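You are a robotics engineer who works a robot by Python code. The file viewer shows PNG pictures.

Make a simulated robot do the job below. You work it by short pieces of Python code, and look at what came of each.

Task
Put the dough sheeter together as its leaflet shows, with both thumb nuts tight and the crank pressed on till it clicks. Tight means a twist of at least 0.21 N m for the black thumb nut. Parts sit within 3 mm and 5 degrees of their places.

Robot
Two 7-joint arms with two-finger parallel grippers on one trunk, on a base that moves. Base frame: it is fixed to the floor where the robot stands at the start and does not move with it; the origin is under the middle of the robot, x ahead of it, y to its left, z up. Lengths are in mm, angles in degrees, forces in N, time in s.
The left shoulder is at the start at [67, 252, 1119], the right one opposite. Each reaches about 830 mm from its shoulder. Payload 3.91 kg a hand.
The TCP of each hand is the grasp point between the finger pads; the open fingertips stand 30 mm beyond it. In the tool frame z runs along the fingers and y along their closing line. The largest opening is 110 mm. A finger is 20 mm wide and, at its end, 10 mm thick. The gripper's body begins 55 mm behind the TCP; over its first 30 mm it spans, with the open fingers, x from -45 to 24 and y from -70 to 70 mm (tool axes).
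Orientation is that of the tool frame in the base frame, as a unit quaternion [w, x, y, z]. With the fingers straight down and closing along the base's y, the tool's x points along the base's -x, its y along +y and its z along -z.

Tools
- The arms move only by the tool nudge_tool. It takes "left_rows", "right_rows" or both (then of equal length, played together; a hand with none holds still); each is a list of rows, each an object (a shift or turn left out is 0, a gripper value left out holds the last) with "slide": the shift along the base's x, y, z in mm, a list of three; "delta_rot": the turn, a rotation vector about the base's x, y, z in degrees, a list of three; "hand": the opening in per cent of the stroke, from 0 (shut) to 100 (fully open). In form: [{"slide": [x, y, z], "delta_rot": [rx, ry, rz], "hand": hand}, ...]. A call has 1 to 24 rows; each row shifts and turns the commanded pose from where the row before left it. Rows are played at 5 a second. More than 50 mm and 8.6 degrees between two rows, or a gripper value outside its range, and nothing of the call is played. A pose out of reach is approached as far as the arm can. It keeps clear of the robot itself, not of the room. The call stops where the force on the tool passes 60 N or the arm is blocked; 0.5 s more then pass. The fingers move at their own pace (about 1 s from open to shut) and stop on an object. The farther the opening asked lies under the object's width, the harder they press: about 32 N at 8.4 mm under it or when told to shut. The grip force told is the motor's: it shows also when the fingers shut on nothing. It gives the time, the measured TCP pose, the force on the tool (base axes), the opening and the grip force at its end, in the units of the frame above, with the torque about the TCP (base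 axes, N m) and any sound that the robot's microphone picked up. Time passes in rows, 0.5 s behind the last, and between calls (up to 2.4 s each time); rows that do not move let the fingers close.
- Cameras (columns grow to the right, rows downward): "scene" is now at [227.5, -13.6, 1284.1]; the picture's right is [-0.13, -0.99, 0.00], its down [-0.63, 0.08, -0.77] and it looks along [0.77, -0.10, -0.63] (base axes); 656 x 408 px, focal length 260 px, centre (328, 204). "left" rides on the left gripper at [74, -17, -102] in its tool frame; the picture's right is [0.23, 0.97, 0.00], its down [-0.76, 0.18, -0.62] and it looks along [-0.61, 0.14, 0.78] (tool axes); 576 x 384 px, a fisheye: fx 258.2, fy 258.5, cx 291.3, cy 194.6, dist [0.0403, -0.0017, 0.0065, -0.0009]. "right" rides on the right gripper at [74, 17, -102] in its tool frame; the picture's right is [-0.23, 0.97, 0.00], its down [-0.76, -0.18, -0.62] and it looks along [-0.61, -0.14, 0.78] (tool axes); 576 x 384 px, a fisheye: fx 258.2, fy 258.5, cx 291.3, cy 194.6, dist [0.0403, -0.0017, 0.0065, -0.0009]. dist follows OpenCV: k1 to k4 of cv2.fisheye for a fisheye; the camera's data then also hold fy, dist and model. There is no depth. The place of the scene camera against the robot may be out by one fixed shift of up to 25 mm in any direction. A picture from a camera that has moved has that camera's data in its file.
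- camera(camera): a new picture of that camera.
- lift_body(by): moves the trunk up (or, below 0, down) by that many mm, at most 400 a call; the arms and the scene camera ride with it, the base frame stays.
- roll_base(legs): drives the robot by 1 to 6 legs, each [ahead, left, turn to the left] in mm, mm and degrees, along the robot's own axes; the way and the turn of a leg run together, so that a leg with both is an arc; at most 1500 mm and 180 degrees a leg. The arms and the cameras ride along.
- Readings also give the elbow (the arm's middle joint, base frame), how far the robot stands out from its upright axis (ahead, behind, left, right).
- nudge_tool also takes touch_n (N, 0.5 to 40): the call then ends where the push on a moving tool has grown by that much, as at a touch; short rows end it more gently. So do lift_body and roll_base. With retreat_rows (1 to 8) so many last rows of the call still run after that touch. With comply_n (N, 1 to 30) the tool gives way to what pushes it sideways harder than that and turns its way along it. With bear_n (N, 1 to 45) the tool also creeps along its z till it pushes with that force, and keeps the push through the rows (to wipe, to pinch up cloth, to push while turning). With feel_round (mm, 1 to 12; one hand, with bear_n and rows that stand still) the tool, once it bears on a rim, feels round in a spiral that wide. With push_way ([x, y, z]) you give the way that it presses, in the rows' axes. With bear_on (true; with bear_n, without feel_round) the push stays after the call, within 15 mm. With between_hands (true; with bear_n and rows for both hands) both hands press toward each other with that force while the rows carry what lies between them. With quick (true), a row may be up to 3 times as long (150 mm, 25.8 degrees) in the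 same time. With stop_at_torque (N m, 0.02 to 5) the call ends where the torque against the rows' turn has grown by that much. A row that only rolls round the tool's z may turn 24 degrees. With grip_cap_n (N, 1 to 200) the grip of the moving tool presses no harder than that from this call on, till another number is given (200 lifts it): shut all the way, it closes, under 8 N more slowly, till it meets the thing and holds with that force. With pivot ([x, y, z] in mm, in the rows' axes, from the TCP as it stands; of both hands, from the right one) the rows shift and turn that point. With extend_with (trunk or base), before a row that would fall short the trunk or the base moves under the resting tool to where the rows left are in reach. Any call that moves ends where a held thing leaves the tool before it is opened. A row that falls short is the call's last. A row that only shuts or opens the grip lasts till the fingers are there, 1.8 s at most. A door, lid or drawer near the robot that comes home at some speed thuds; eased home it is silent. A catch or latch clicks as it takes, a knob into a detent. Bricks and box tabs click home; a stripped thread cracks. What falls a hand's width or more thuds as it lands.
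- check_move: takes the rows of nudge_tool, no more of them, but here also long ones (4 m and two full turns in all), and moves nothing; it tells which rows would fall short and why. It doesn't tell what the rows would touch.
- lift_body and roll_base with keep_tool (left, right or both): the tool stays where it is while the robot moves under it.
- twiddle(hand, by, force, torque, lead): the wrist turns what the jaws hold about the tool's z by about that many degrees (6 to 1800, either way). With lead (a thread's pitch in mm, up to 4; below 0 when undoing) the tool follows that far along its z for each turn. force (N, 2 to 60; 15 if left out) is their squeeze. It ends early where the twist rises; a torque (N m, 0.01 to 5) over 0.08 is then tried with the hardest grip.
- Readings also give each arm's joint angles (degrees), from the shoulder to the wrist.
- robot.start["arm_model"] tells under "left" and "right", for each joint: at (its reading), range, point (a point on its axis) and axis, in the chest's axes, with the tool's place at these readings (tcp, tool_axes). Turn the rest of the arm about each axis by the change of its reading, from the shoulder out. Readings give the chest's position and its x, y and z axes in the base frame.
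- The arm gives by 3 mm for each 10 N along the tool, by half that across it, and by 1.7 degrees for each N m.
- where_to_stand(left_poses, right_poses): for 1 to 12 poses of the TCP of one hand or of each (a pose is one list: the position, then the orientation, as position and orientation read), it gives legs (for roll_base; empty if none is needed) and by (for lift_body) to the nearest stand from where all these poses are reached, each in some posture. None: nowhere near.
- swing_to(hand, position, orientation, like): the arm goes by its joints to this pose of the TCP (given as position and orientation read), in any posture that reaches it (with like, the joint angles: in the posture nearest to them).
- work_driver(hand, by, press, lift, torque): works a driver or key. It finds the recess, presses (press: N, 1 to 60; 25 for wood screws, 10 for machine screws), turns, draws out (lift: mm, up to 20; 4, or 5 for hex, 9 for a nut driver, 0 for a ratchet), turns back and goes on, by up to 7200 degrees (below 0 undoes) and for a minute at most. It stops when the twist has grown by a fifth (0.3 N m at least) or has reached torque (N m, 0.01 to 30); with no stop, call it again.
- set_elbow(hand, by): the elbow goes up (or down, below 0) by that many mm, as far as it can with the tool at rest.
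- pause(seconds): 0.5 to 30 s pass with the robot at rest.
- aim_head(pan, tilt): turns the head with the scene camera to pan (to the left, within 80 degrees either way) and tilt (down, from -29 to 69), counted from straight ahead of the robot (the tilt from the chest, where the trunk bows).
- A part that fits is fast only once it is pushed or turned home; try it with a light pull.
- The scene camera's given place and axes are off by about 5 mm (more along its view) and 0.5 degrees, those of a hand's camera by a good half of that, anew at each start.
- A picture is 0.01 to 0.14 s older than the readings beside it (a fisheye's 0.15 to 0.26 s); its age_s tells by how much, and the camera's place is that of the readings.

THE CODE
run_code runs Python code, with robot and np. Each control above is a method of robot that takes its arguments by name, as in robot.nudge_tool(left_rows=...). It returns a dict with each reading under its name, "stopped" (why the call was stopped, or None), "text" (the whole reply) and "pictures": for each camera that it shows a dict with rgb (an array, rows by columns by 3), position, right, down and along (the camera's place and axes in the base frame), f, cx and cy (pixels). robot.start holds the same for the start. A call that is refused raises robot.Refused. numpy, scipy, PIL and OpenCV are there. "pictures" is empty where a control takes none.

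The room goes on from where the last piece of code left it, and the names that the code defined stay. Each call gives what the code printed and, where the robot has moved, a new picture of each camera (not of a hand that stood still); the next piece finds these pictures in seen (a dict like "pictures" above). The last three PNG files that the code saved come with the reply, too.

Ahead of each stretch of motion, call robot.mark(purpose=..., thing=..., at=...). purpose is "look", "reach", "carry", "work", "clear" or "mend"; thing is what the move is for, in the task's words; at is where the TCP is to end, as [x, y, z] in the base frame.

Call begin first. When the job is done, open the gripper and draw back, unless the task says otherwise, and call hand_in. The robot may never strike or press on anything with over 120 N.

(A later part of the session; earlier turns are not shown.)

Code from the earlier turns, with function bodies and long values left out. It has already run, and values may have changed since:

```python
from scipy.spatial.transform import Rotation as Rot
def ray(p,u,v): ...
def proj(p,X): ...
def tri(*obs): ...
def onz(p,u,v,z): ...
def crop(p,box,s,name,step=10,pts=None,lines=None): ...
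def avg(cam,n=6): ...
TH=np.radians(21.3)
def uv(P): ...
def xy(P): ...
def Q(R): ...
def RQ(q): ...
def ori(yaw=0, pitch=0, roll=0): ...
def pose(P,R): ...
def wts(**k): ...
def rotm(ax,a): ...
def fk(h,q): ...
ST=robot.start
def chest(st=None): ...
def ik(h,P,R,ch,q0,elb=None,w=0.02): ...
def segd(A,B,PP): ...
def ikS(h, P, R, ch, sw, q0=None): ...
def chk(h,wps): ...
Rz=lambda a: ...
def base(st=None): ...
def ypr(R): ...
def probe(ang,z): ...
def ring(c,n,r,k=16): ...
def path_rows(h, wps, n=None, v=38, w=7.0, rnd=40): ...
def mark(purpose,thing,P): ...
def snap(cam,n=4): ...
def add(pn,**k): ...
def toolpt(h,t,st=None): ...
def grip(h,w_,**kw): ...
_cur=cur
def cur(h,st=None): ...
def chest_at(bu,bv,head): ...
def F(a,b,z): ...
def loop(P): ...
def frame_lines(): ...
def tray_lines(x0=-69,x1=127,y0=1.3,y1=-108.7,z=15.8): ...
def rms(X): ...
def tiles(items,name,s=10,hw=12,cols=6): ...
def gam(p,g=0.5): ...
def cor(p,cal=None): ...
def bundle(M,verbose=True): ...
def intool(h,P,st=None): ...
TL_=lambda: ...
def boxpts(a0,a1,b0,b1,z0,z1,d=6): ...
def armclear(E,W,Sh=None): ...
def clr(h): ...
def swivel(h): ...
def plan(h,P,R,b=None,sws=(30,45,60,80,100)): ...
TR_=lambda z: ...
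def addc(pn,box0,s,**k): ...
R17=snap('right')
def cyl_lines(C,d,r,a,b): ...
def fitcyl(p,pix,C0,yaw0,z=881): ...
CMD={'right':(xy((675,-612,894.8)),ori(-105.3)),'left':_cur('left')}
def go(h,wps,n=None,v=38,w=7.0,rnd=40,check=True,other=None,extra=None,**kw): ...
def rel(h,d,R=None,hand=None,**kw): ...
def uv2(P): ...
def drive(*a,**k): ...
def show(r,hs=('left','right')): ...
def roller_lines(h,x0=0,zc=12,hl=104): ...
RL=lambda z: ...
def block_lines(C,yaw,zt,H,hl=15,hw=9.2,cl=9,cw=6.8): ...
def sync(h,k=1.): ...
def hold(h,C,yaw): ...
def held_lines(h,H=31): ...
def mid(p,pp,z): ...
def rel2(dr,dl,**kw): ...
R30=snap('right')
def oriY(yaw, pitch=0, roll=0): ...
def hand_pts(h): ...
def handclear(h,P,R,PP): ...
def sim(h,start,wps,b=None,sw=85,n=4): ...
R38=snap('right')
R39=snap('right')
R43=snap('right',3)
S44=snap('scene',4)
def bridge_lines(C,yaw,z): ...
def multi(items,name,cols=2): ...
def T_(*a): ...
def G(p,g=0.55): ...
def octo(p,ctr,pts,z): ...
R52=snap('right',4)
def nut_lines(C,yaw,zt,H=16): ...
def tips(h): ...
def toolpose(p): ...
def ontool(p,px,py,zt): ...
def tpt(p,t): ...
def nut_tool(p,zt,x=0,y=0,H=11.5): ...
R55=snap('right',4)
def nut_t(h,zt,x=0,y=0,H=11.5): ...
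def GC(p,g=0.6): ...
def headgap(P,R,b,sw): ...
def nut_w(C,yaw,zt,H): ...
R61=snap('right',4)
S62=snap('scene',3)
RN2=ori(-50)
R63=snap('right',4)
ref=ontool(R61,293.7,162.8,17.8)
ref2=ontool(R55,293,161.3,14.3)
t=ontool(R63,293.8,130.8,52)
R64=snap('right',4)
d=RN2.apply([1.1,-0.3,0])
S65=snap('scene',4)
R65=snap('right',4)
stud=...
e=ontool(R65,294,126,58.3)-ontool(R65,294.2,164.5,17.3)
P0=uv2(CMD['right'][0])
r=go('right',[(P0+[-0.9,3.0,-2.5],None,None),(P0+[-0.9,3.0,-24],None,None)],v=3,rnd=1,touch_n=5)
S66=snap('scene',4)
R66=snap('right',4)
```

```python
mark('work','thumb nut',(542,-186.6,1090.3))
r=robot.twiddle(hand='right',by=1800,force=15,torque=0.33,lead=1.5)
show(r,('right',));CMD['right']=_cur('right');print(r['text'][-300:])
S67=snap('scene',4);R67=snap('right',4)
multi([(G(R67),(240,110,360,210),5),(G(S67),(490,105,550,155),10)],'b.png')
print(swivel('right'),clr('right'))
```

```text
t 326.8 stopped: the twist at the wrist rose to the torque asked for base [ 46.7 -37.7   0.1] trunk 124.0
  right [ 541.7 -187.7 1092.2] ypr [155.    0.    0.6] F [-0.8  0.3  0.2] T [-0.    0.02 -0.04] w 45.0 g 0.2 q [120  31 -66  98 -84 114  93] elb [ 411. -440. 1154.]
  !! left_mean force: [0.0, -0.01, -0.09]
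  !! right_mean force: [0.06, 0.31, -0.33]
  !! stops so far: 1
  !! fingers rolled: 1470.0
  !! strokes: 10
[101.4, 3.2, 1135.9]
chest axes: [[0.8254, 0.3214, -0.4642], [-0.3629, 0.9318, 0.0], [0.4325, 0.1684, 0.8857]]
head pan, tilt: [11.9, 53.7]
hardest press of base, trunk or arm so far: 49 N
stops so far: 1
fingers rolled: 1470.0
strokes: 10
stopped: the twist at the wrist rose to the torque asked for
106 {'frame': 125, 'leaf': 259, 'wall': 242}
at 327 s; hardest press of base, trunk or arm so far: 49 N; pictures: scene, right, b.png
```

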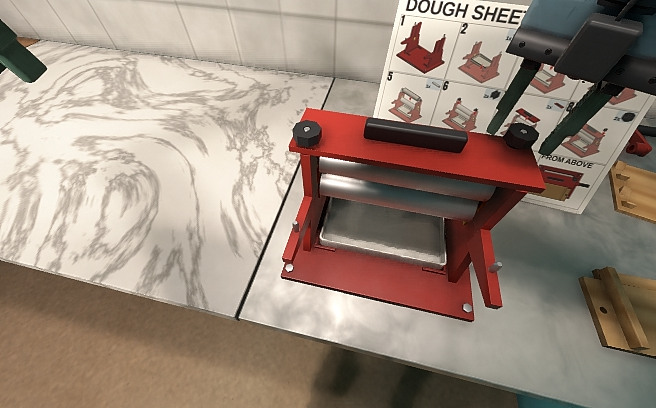

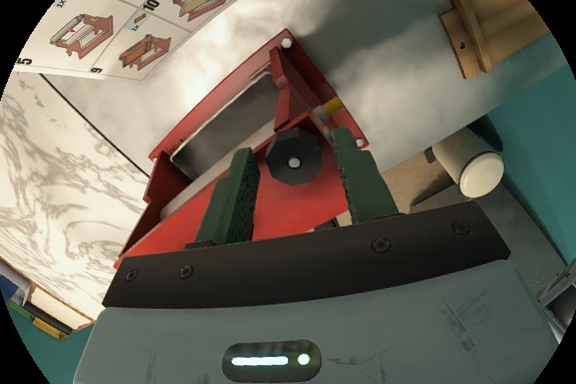

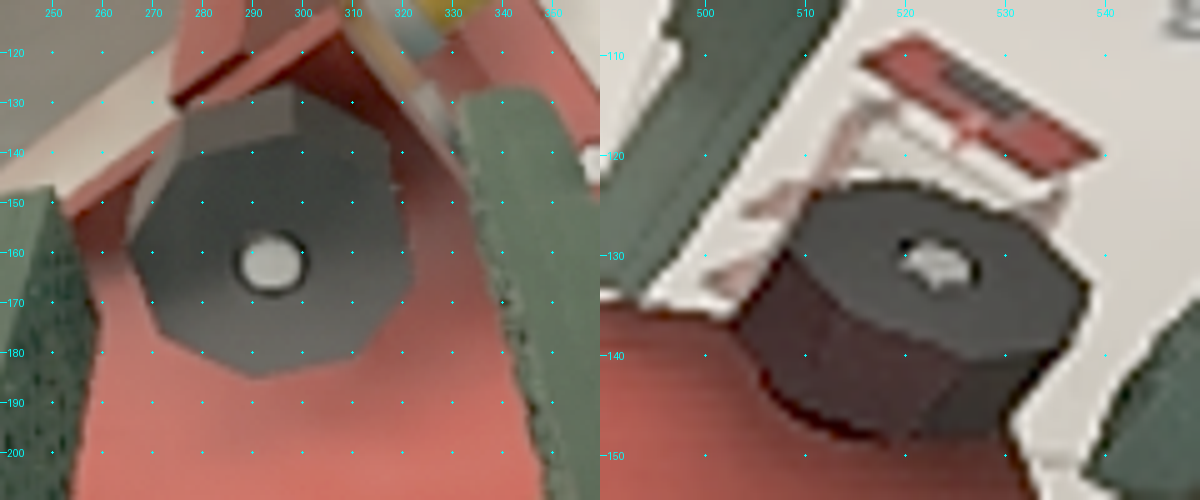

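```python
def board_lines(C,yaw,zb,R=None,rv=97,rw=6,ru=(-47,63),th=8,rh=18):
    Rm=R if R is not None else Rot.from_euler('z',TH+np.radians(yaw));P=lambda a,b,z:xy((C[0],C[1],zb))+Rm.apply([a,b,z])
    o=[(-50,128),(48,128),(48,103),(68,103),(68,-103),(48,-103),(48,-128),(-50,-128)]
    L=loop([P(a,b,th) for a,b in o])+[(P(a,b,0),P(a,b,th)) for a,b in o]
    for sg in (1,-1):
        q=[(ru[0],sg*rv-rw),(ru[1],sg*rv-rw),(ru[1],sg*rv+rw),(ru[0],sg*rv+rw)]
        L+=loop([P(a,b,th+rh) for a,b in q])+[(P(a,b,th),P(a,b,th+rh)) for a,b in q]+loop([P(5.5*np.cos(t),sg*116+5.5*np.sin(t),th) for t in np.arange(12)*np.pi/6])
    return L
BL=board_lines((452.5,-517.9),-0.62,850.5)
crop(GC(R63,0.8),(40,0,300,240),4,'a.png',20,lines=BL)
crop(GC(R52,0.8),(0,0,260,240),4,'b.png',20,lines=BL)
crop(GC(R43,0.8),(30,60,180,200),7,'c.png',20,lines=BL)
```

```text
at 327 s; hardest press of base, trunk or arm so far: 49 N; pictures: a.png, b.png, c.png
```

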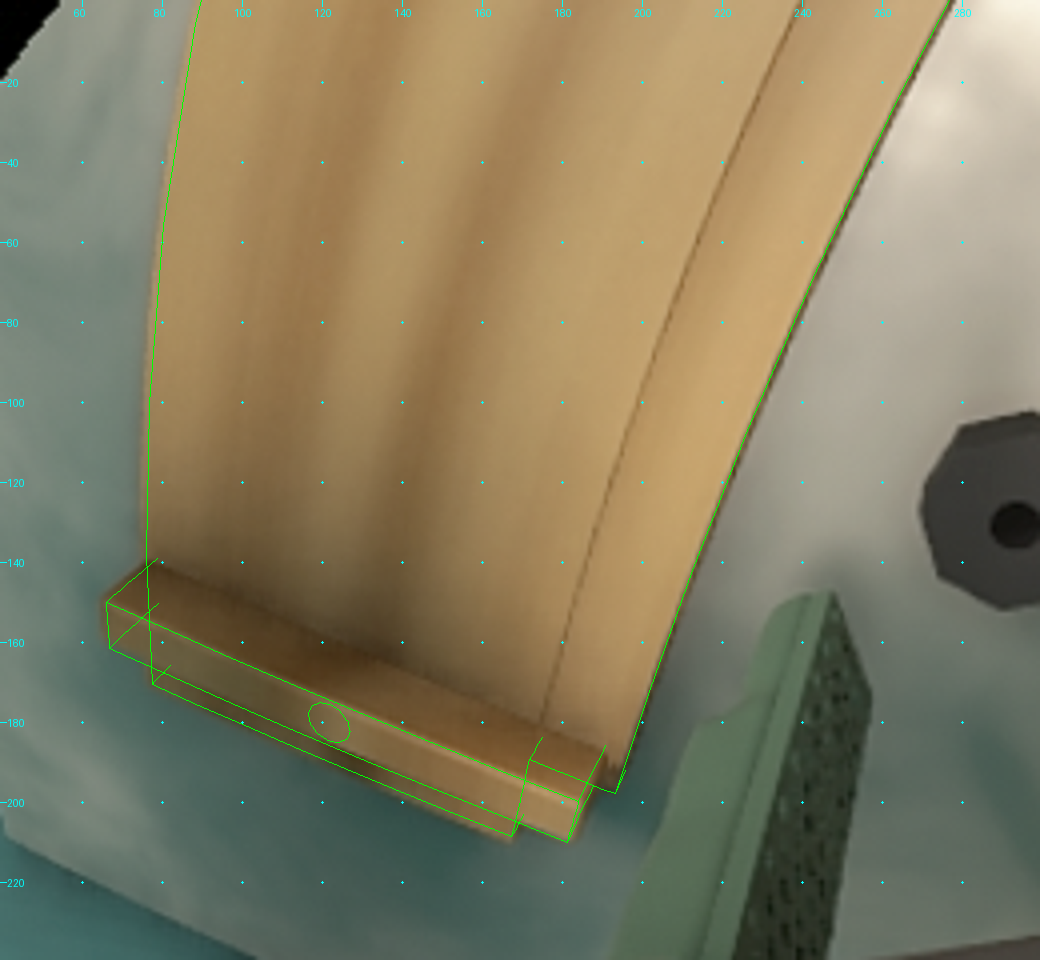

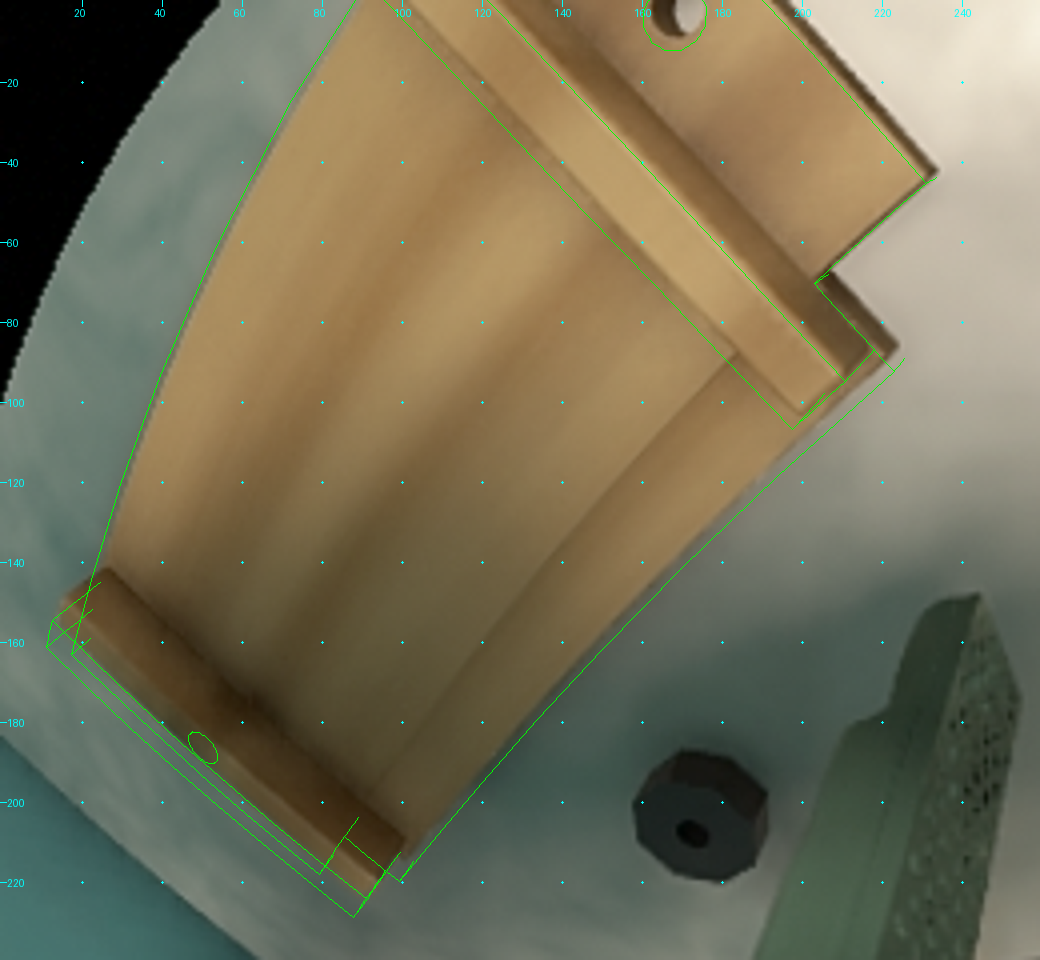

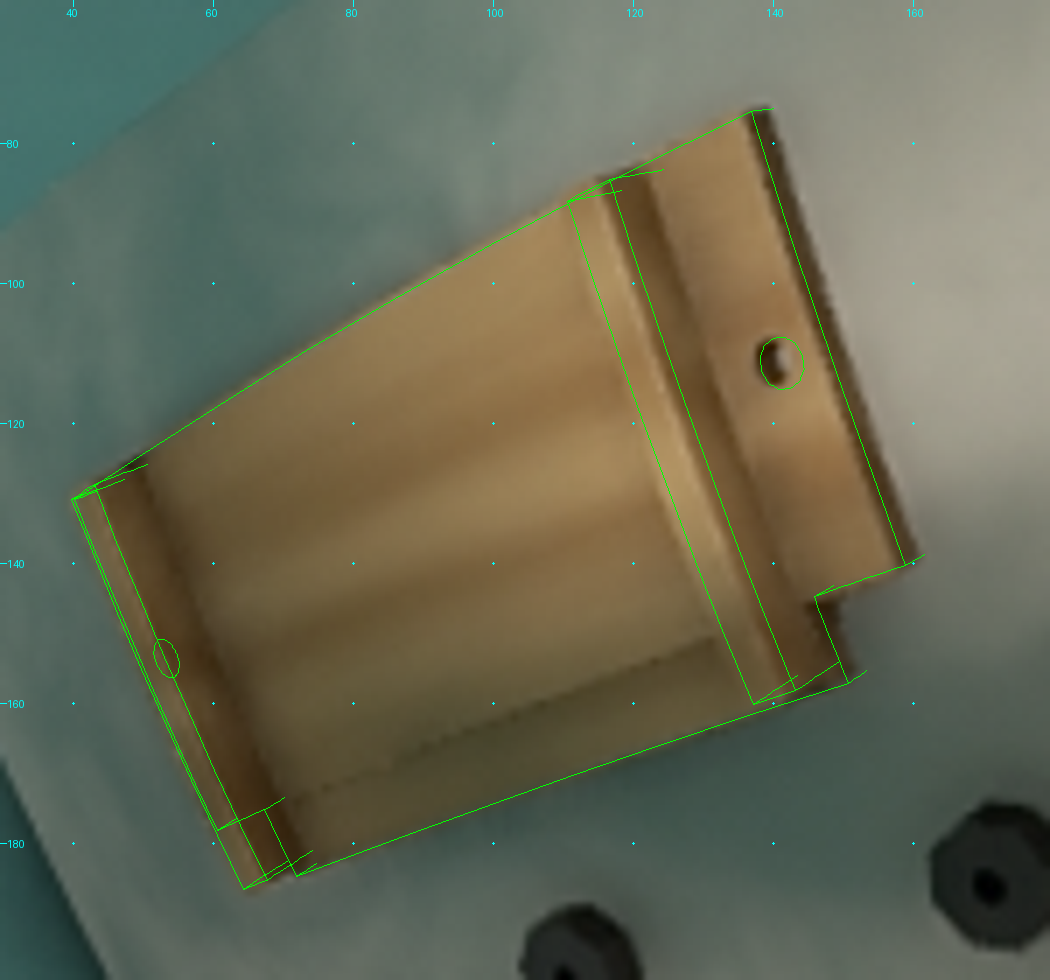

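```python
mark('clear','thumb nut',(542,-187,1140))
r=go('right',[((541.7,-187.3,1138),None,None)],v=25)
mark('reach','feed board',(471.3,-614.6,891.5))
RD=ori(179.4)
wps=[((515,-380,1135),ori(165),None),((478,-590,1030),ori(177),None),((471.3,-614,960),RD,None),((471.3,-614,925),None,36)]
sim('right',(uv2(CMD['right'][0]),CMD['right'][1]),[(a,b) for a,b,c in wps],sw=90,n=2)
r=go('right',wps,v=38)
print(clr('right'),swivel('right'))
R68=snap('right',4)
crop(GC(R68,0.8),(60,20,420,260),3.4,'a.png',20,lines=BL+tips('right'))
```

```text
t 328.1 stopped: None base [ 46.7 -37.7   0.1] trunk 124.0
  right [ 541.4 -185.4 1138. ] ypr [155.    0.    0.6] F [-0.5 -0.9 -0.3] T [-0.01  0.02 -0.02] w 45.0 g 0.1 q [133  32 -76  93 -75 110  91] elb [ 397. -437. 1210.]
  !! stops so far: 1
[ 528. -284. 1136.] [143  47 -90  99 -69 105  75] 461 {'frame': 216, 'leaf': 292, 'wall': 169} hand-leaf 207 
[ 515. -380. 1135.] [ 152   59 -101  100  -69  105   57] 458 {'frame': 263, 'leaf': 293, 'wall': 122} hand-leaf 206 
[ 496. -485. 1082.] [ 161   72 -118  100  -75  101   36] 456 {'frame': 305, 'leaf': 277, 'wall': 84} hand-leaf 199 
[ 478. -590. 1030.] [ 174   80 -138   93  -82   97   12] 484 {'frame': 377, 'leaf': 296, 'wall': 67} hand-leaf 230 [1]
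[ 475. -602.  995.] [ 167   83 -134   93  -85   95   10] 484 {'frame': 376, 'leaf': 289, 'wall': 64} hand-leaf 226 
[ 471. -614.  960.] [ 147   86 -117   92  -88   92    7] 486 {'frame': 378, 'leaf': 283, 'wall': 62} hand-leaf 223 
[ 471. -614.  942.] [125  87 -97  93 -90  90   7] 486 {'frame': 375, 'leaf': 275, 'wall': 62} hand-leaf 218 
[ 471. -614.  925.] [101  86 -74  93 -91  89   7] 486 {'frame': 372, 'leaf': 269, 'wall': 62} hand-leaf 215 
t 332.0 stopped: None base [ 46.7 -37.7   0.1] trunk 124.0
  right [ 471.  -614.7  924.7] ypr [179.7  -0.3   0.3] F [ 0.7  0.5 -0.7] T [-0.02  0.02  0.  ] w 36.2 g 0.0 q [123  86 -98  92 -89  88   6] elb [ 165. -618. 1128.]
  !! stops so far: 1
{'frame': 372, 'leaf': 267, 'wall': 62} 88
at 332 s; hardest press of base, trunk or arm so far: 49 N; pictures: scene, right, a.png
```

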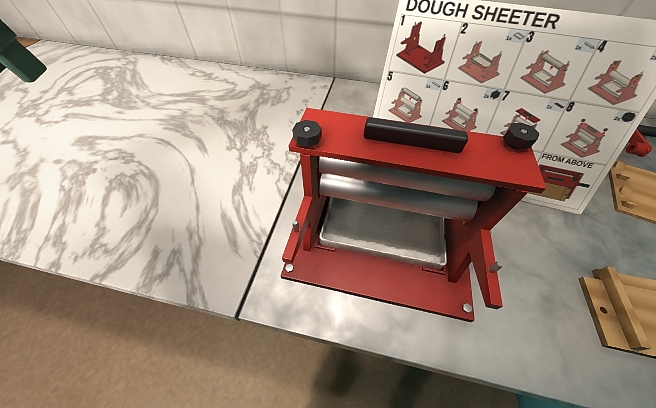

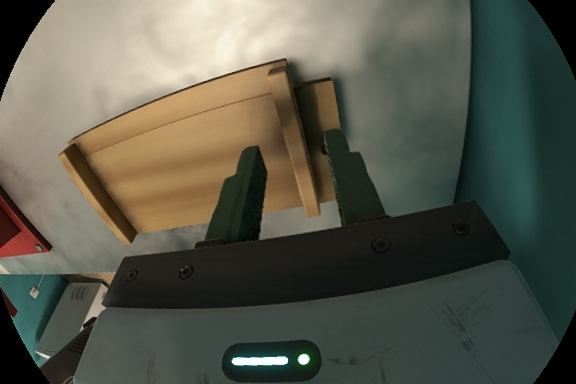

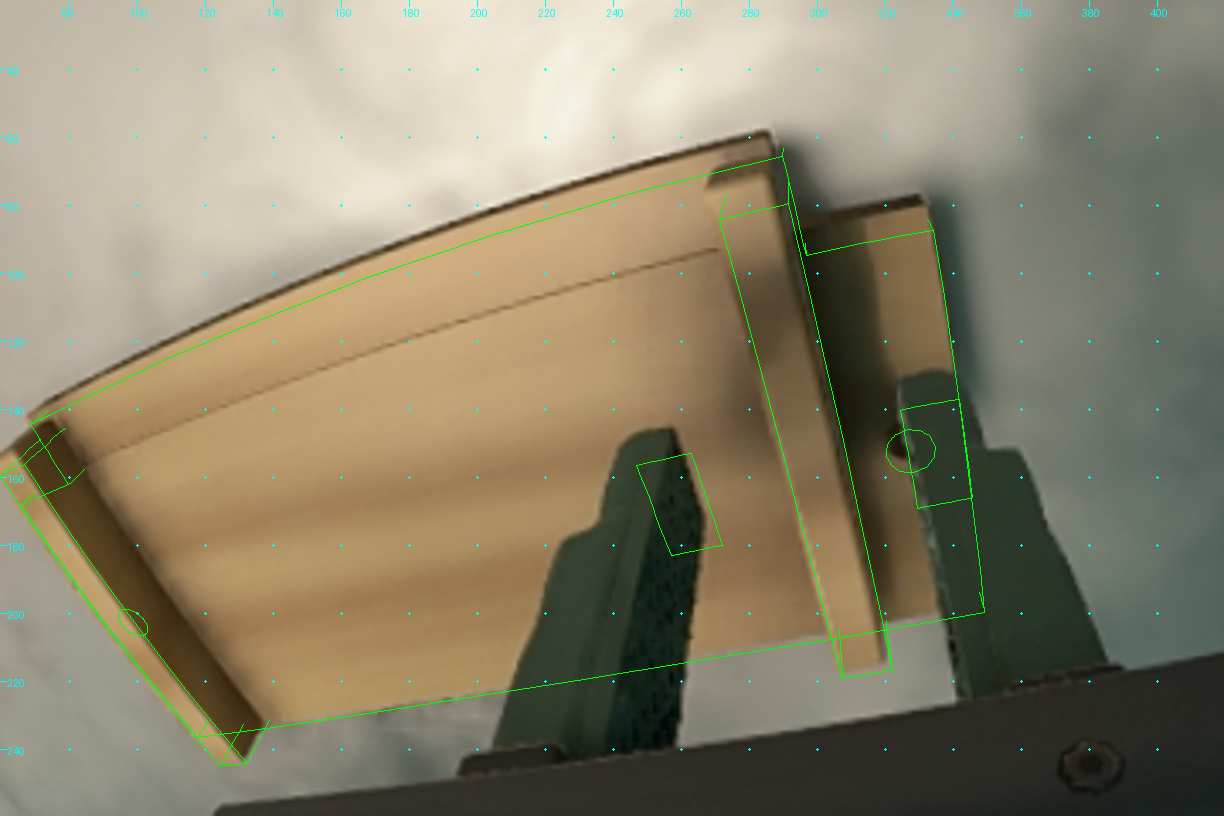

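```python
print(ontool(R68,276.5,72.5,48.2),ontool(R68,312.5,215,48.2))
r=go('right',[((471.8,-614,891),None,30)],v=14)
if not r['stopped'] and abs(ST['right_wrist_force'][2])<4:
    grip('right',0)
    R69=snap('right',4);S69=snap('scene',3)
crop(G(R69,0.8),(20,20,420,260),3,'a.png',20)
```

```text
[43.3  0.3 48.2] [-68.9  -0.2  48.2]
t 333.0 stopped: None base [ 46.7 -37.7   0.1] trunk 124.0
  right [ 471.5 -613.6  890.4] ypr [179.7  -0.3   0.3] F [ 0.7 -0.8  0.2] T [-0.01  0.01  0.  ] w 30.3 g 0.0 q [ 119   86 -100   92  -90   82    6] elb [ 168. -619. 1124.]
  !! stops so far: 1
t 333.8 stopped: None base [ 46.7 -37.7   0.1] trunk 124.0
  right [ 471.5 -613.8  890.6] ypr [179.7  -0.3   0.2] F [ 0.5 -1.1  0.4] T [-0.05  0.02 -0.04] w 11.6 g 31.7 q [ 119   86 -100   92  -90   82    6] elb [ 168. -619. 1124.]
  !! left_mean force: [-0.24, 0.39, 0.13]
  !! right_mean force: [-0.27, -0.34, 0.32]
  !! stops so far: 1
at 334 s; hardest press of base, trunk or arm so far: 49 N; pictures: scene, right, a.png
```

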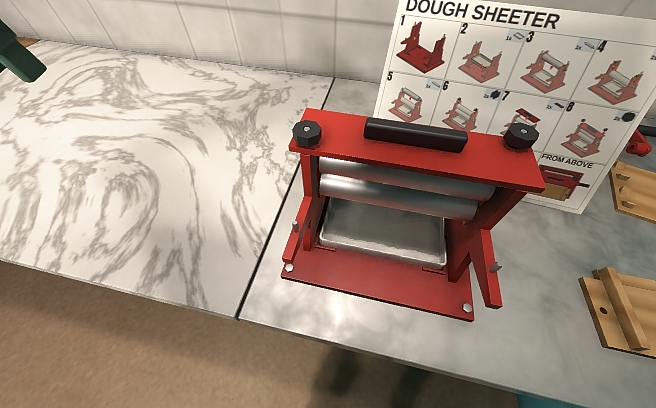

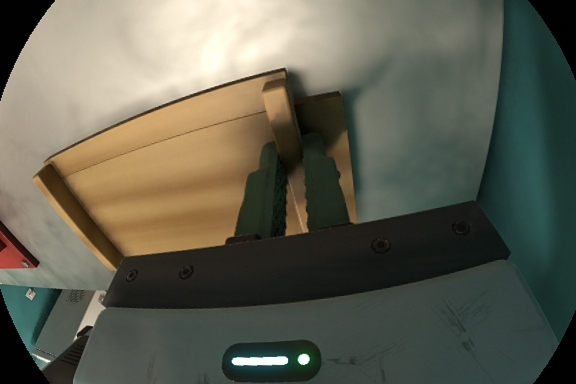

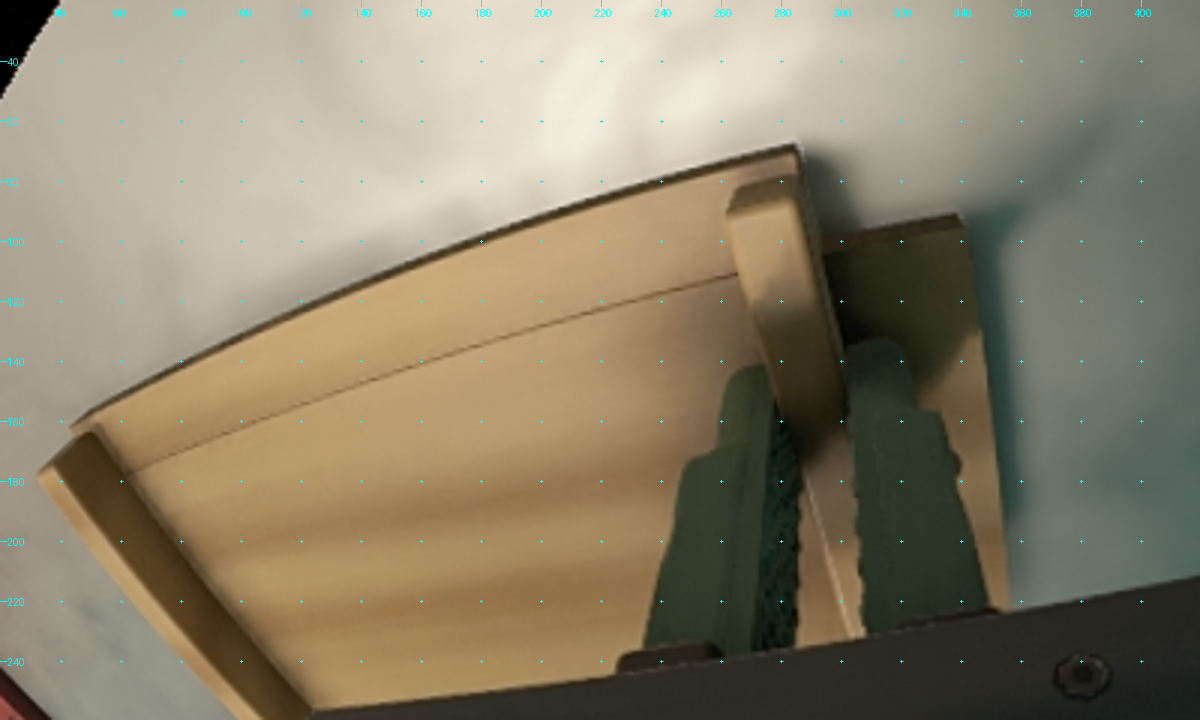

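```python
mark('carry','feed board',(442.4,-165.7,1012))
r=go('right',[((468,-613,945),RD,None),((420,-590,1045),None,None),((412,-490,1050),None,None)],v=28)
R70=snap('right',4);S70=snap('scene',4)
multi([(G(R69,0.8),(20,140,140,240),5),(G(R70,0.8),(20,140,140,240),5)],'a.png')
P=uv2(_cur('right')[0])
crop(GC(S70,0.8),(440,150,656,350),5,'b.png',20,lines=board_lines(P[:2]+[-19.2,96],-0.62,P[2]-40.1))
```

```text
t 336.4 stopped: None base [ 46.7 -37.7   0.1] trunk 124.0
  right [ 413.2 -487.4 1049.3] ypr [179.8  -0.3  -0.2] F [ 0.4  0.9 -1.8] T [-0.21 -0.04 -0.01] w 11.6 g 31.7 q [128  88 -80 119 -79 108  33] elb [ 153. -620. 1138.]
  !! stops so far: 1
at 336 s; hardest press of base, trunk or arm so far: 49 N; pictures: scene, right, a.png, b.png
```

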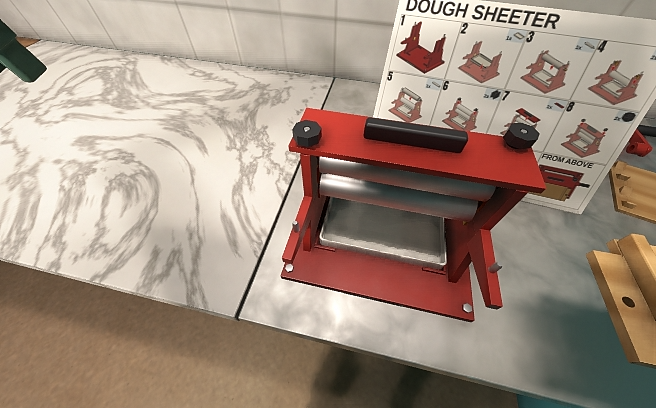

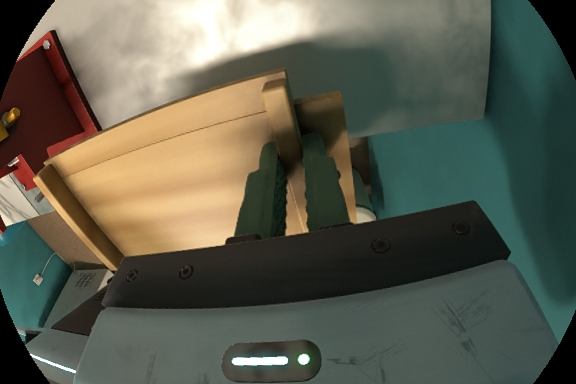

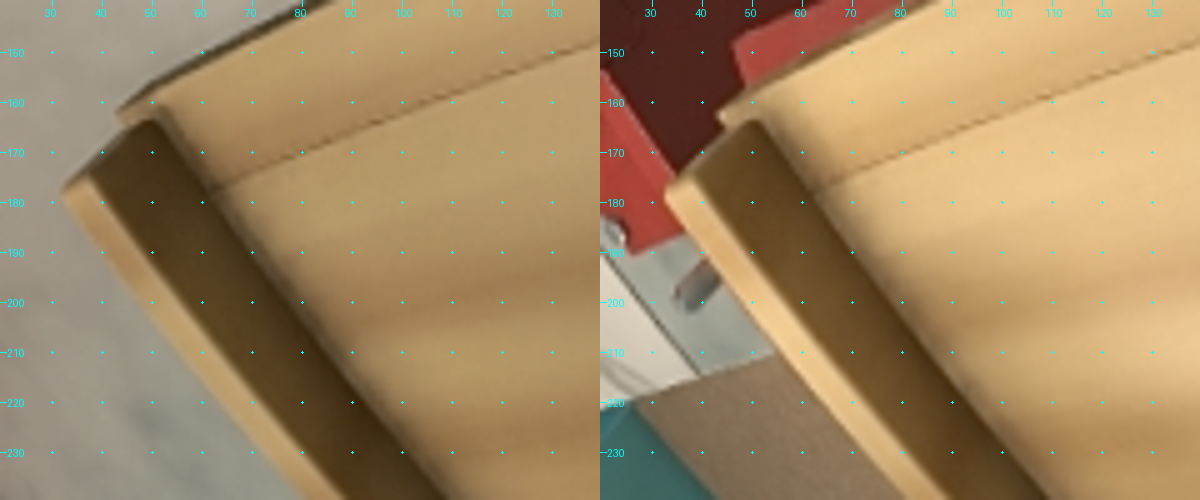

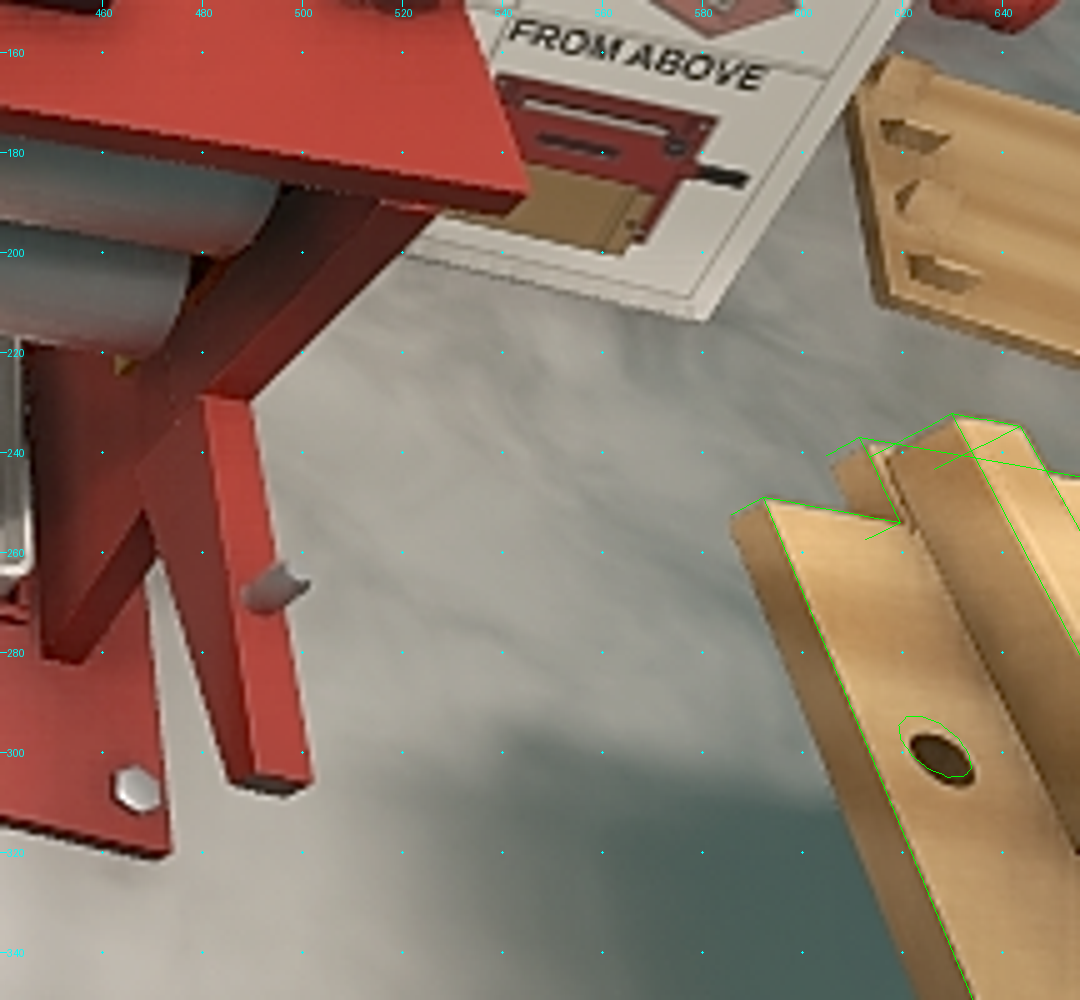

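```python
RD2=ori(179.35,0,0.5)
r=go('right',[((414,-300,1048),RD2,None),((415,-166,1042),None,None),((443.3,-165.7,1035),None,None)],v=24,rnd=12)
R71=snap('right',4);S71=snap('scene',4);L71=snap('left',4)
P=uv2(_cur('right')[0])
pins=[(xy((424.5,46.3,972)),xy((424.5,46.3,1003))),(xy((422,-185.6,972)),xy((422,-185.6,1003)))]
crop(GC(S71,0.8),(260,140,560,330),4,'a.png',20,lines=pins)
multi([(G(S71,0.8),(275,195,315,235),14,5),(G(S71,0.8),(495,232,535,272),14,5),(G(S70,0.8),(275,205,315,245),14,5),(G(S70,0.8),(475,247,515,287),14,5)],'b.png')
crop(GC(L71,0.8),(0,0,200,150),5,'c.png',20,lines=pins)
```

```text
t 340.3 stopped: None base [ 46.7 -37.7   0.1] trunk 124.0
  right [ 442.7 -164.4 1035.5] ypr [179.4  -0.1   0.6] F [-0.7  0.3 -2.2] T [-0.25 -0.02  0.  ] w 11.6 g 32.1 q [128  38 -83 122 -76  96  86] elb [ 390. -468. 1182.]
  !! stops so far: 1
at 340 s; hardest press of base, trunk or arm so far: 49 N; pictures: scene, right, a.png, b.png, c.png
```

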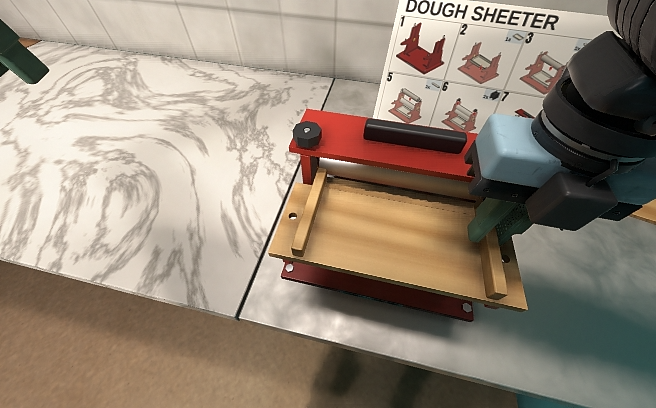

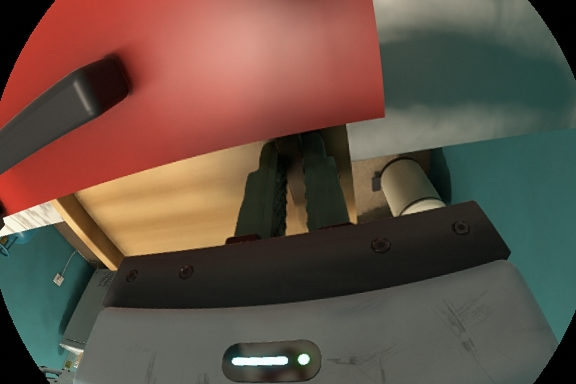

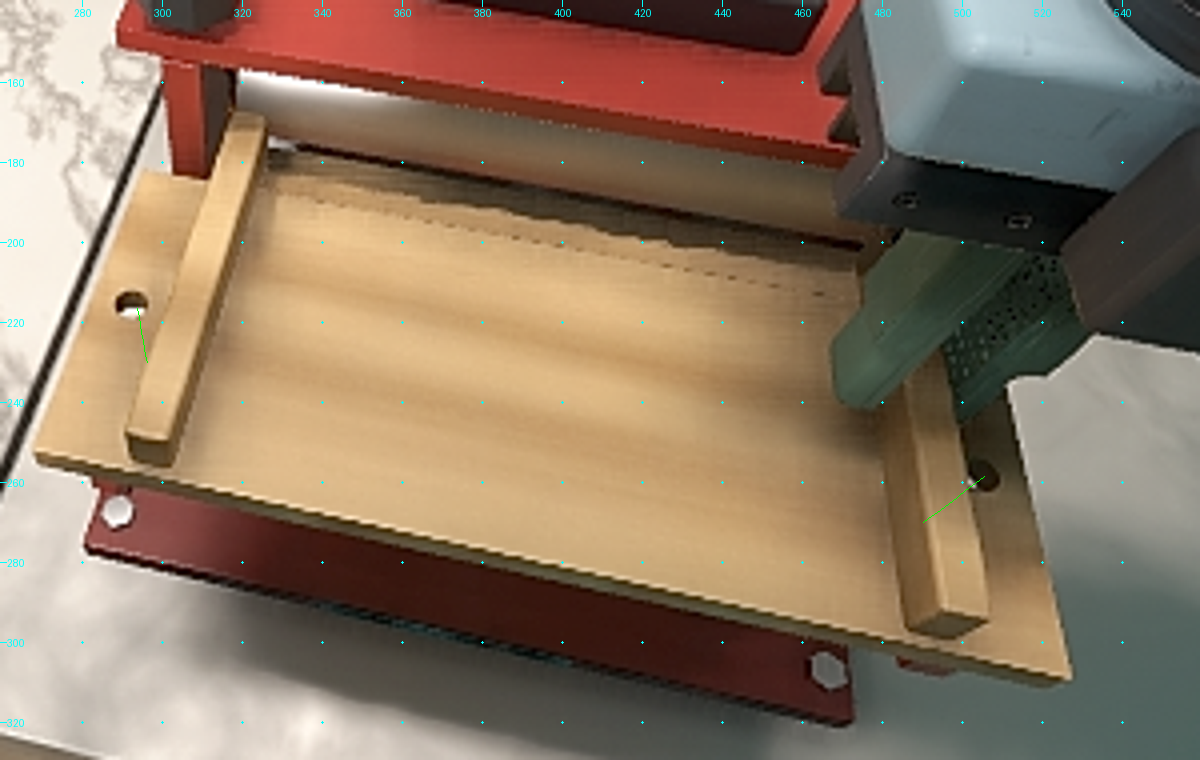

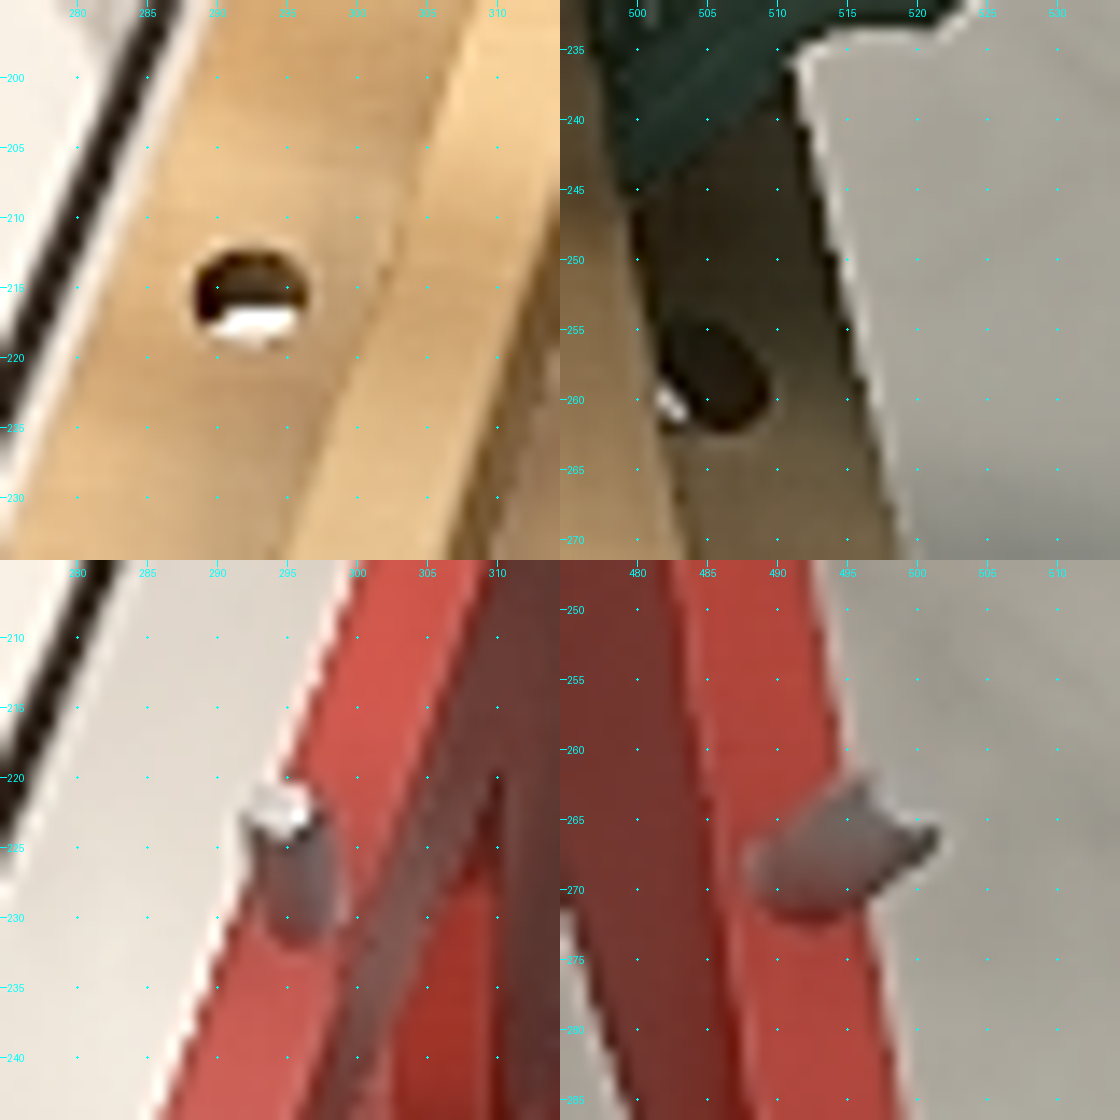

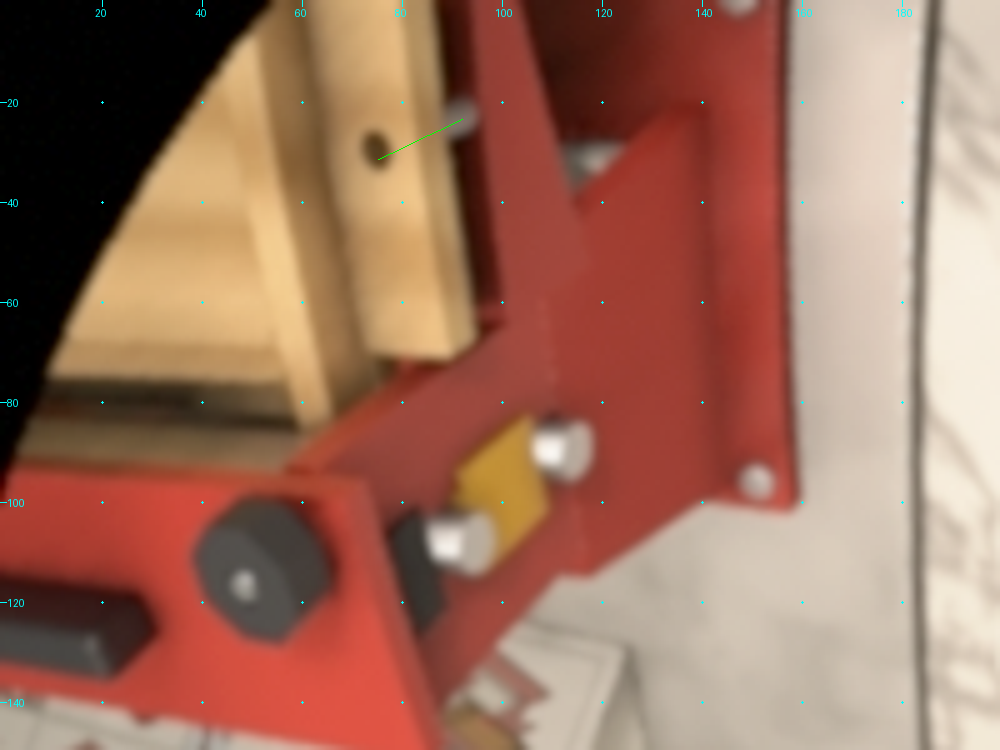

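```python
print('holeL',T_((cor(S71),292.4,215.7),(cor(L71),74.7,29.7)),'pinL base',T_((cor(S70),295.6,229.6),(cor(L71),92,23)))
for z in (1003,1005,1007):
    a,b=uv(onz(cor(S71),292.4,215.7,z)),uv(onz(cor(S71),505,258.5,z));print(z,a.round(1),b.round(1),np.linalg.norm(a-b).round(1))
for z,pa,pb in ((988,(294.4,222.4),(498.5,263.8)),(972,(295.6,229.6),(491.6,269.3))):
    a,b=uv(onz(cor(S70),*pa,z)),uv(onz(cor(S70),*pb,z));print('pins',z,a.round(1),b.round(1),np.linalg.norm(a-b).round(1))
import cv2
a=np.float32(S70['rgb'][105:160,280:340].mean(2));b=np.float32(S71['rgb'][105:160,280:340].mean(2));print(cv2.phaseCorrelate(a,b),proj(cor(S70),xy((493,46,1073))),proj(cor(S71),xy((493,46,1073))))
```

```text
holeL (array([ 422.6,   47.7, 1005.5]), [0.9, 0.9]) pinL base (array([424.1,  46.6, 972.6]), [0.3, 0.3])
1003 [ 425.2   48.4 1003. ] [ 422.1 -185.  1003. ] 233.4
1005 [ 423.9   47.9 1005. ] [ 420.9 -183.7 1005. ] 231.6
1007 [ 422.7   47.3 1007. ] [ 419.7 -182.5 1007. ] 229.8
pins 988 [425.3  46.9 988. ] [ 422.5 -185.3  988. ] 232.2
pins 972 [424.8  46.8 972. ] [ 423.  -186.1  972. ] 232.9
((0.03230064703075897, 0.6818196669257155), 0.9655889760123358) [[305.82 129.27]] [[306.22 130.34]]
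at 340 s; hardest press of base, trunk or arm so far: 49 N; pictures: none, as the robot has not moved
```

```python
P0=uv2(CMD['right'][0])
r=go('right',[(P0+[1.1,-1.4,-4],None,None),(P0+[1.1,-1.4,-26],ori(179.35,0,0.2),None)],v=4,rnd=1,touch_n=6)
S72=snap('scene',4);L72=snap('left',4)
crop(GC(S72,0.8),(260,140,560,330),4,'a.png',20)
crop(GC(L72,0.8),(30,0,170,110),7,'c.png',20)
```

```text
t 342.6 stopped: stopped in row 8 (right hand): the force on the tool changed by as much as was asked; the commanded pose now lies on the row's line, as far along as the tool got base [ 46.7 -37.7   0.1] trunk 122.0
  right [ 443.9 -166.9 1012.3] ypr [179.4  -0.1   0.6] F [-0.1 -0.4 -2.6] T [-0.23 -0.04 -0.01] w 11.6 g 32.1 q [125  38 -84 123 -79  95  86] elb [ 389. -473. 1168.]
  !! stops so far: 1
at 343 s; hardest press of base, trunk or arm so far: 49 N; pictures: scene, right, a.png, c.png
```

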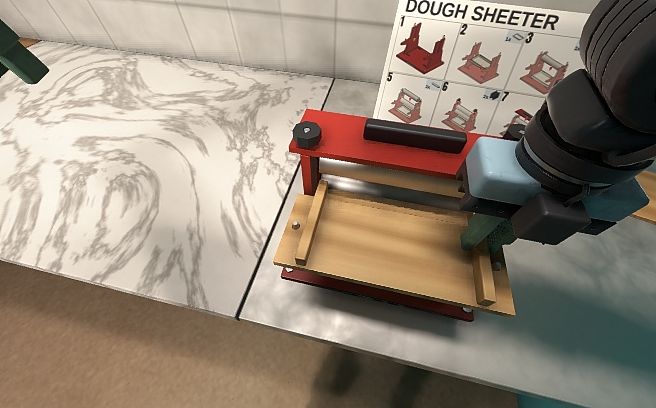

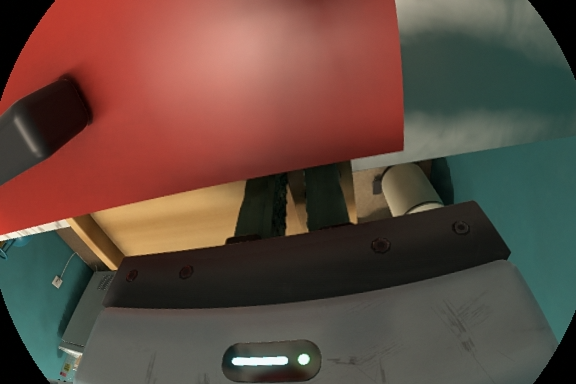

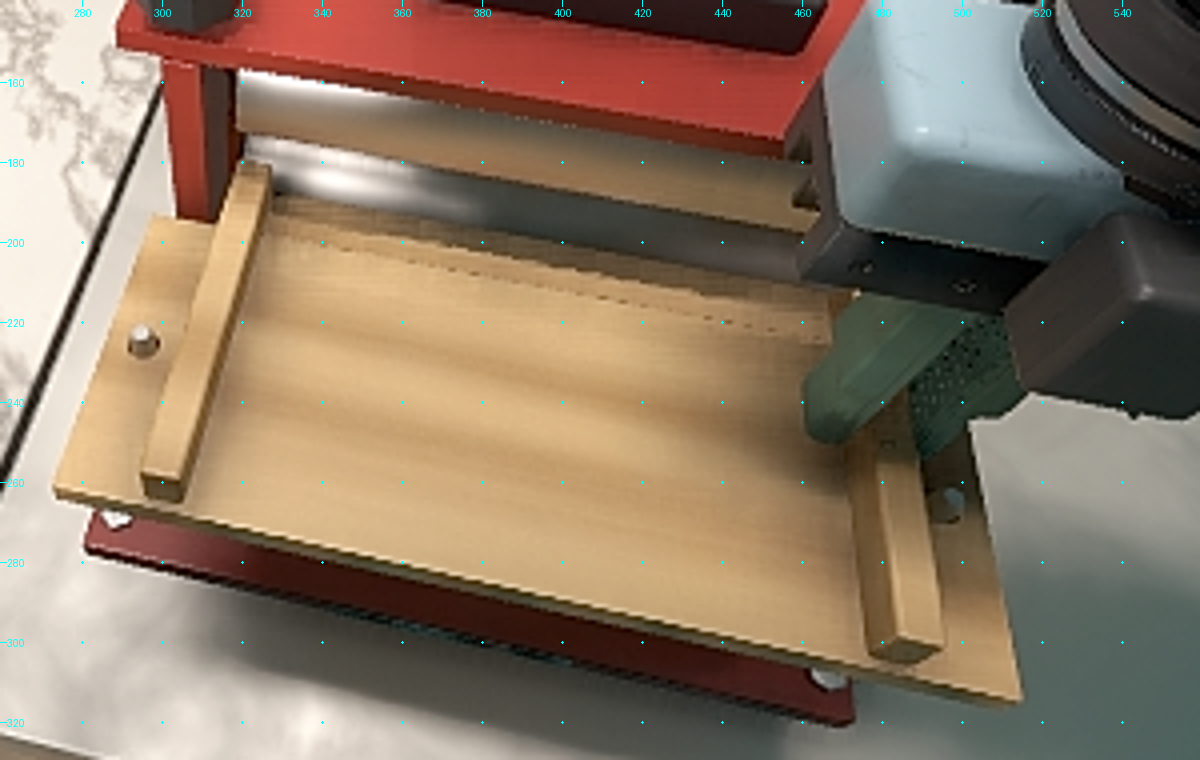

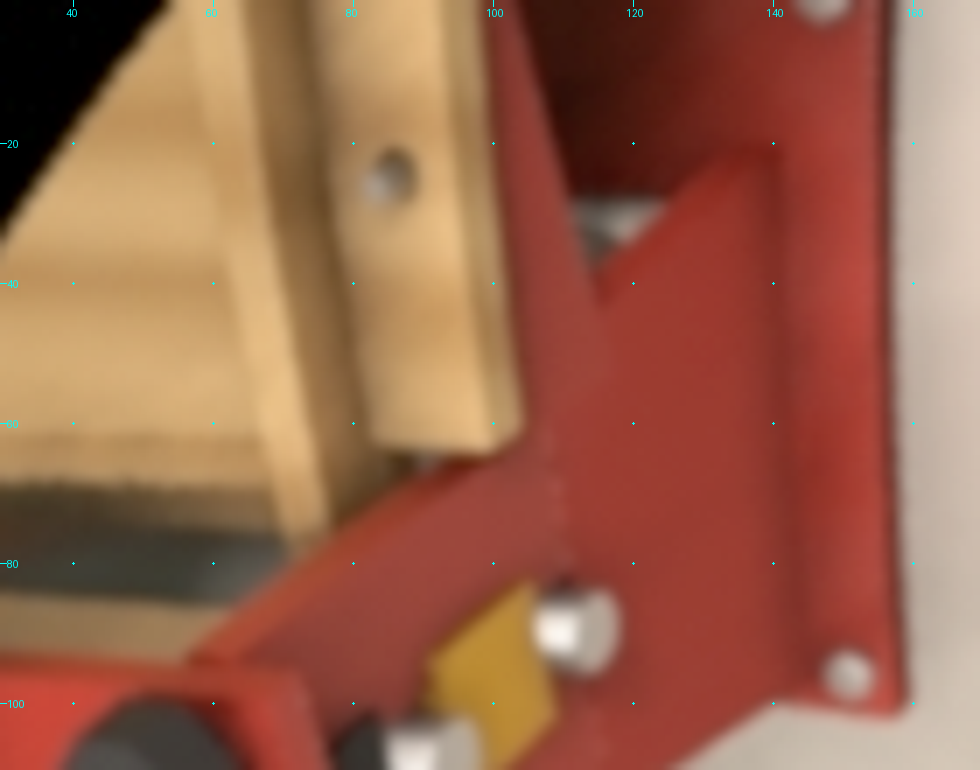

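```python
crop(G(R30,0.7),(380,40,530,145),8,'a.png',10)
multi([(G(R39,0.7),(125,200,195,265),8),(G(R38,0.7),(170,148,240,218),8),(G(R17,0.7),(470,45,576,140),5.5),(G(S44,0.7),(570,115,630,175),9)],'b.png')
for p,pts in ((R68,[(471,20),(470,100),(462,170)]),(R69,[(504,20),(500,100),(484,185)]),(R30,[(542,144),(480,172),(425,194)]),(R38,[(50,125),(100,190),(150,247)]),(R63,[(40,209),(80,231),(130,253)])):
    print([uv(onz(cor(p),*q,850.5))[:2].round().tolist() for q in pts])
crop(G(S71,0.6),(460,0,656,260),4,'c.png',20)
```

```text
[[534.0, -753.0], [472.0, -755.0], [404.0, -757.0]]
[[536.0, -756.0], [484.0, -758.0], [410.0, -759.0]]
[[1020.0, -759.0], [921.0, -757.0], [847.0, -754.0]]
[[699.0, -782.0], [807.0, -767.0], [904.0, -758.0]]
[[320.0, -753.0], [386.0, -759.0], [459.0, -760.0]]
at 343 s; hardest press of base, trunk or arm so far: 49 N; pictures: a.png, b.png, c.png
```

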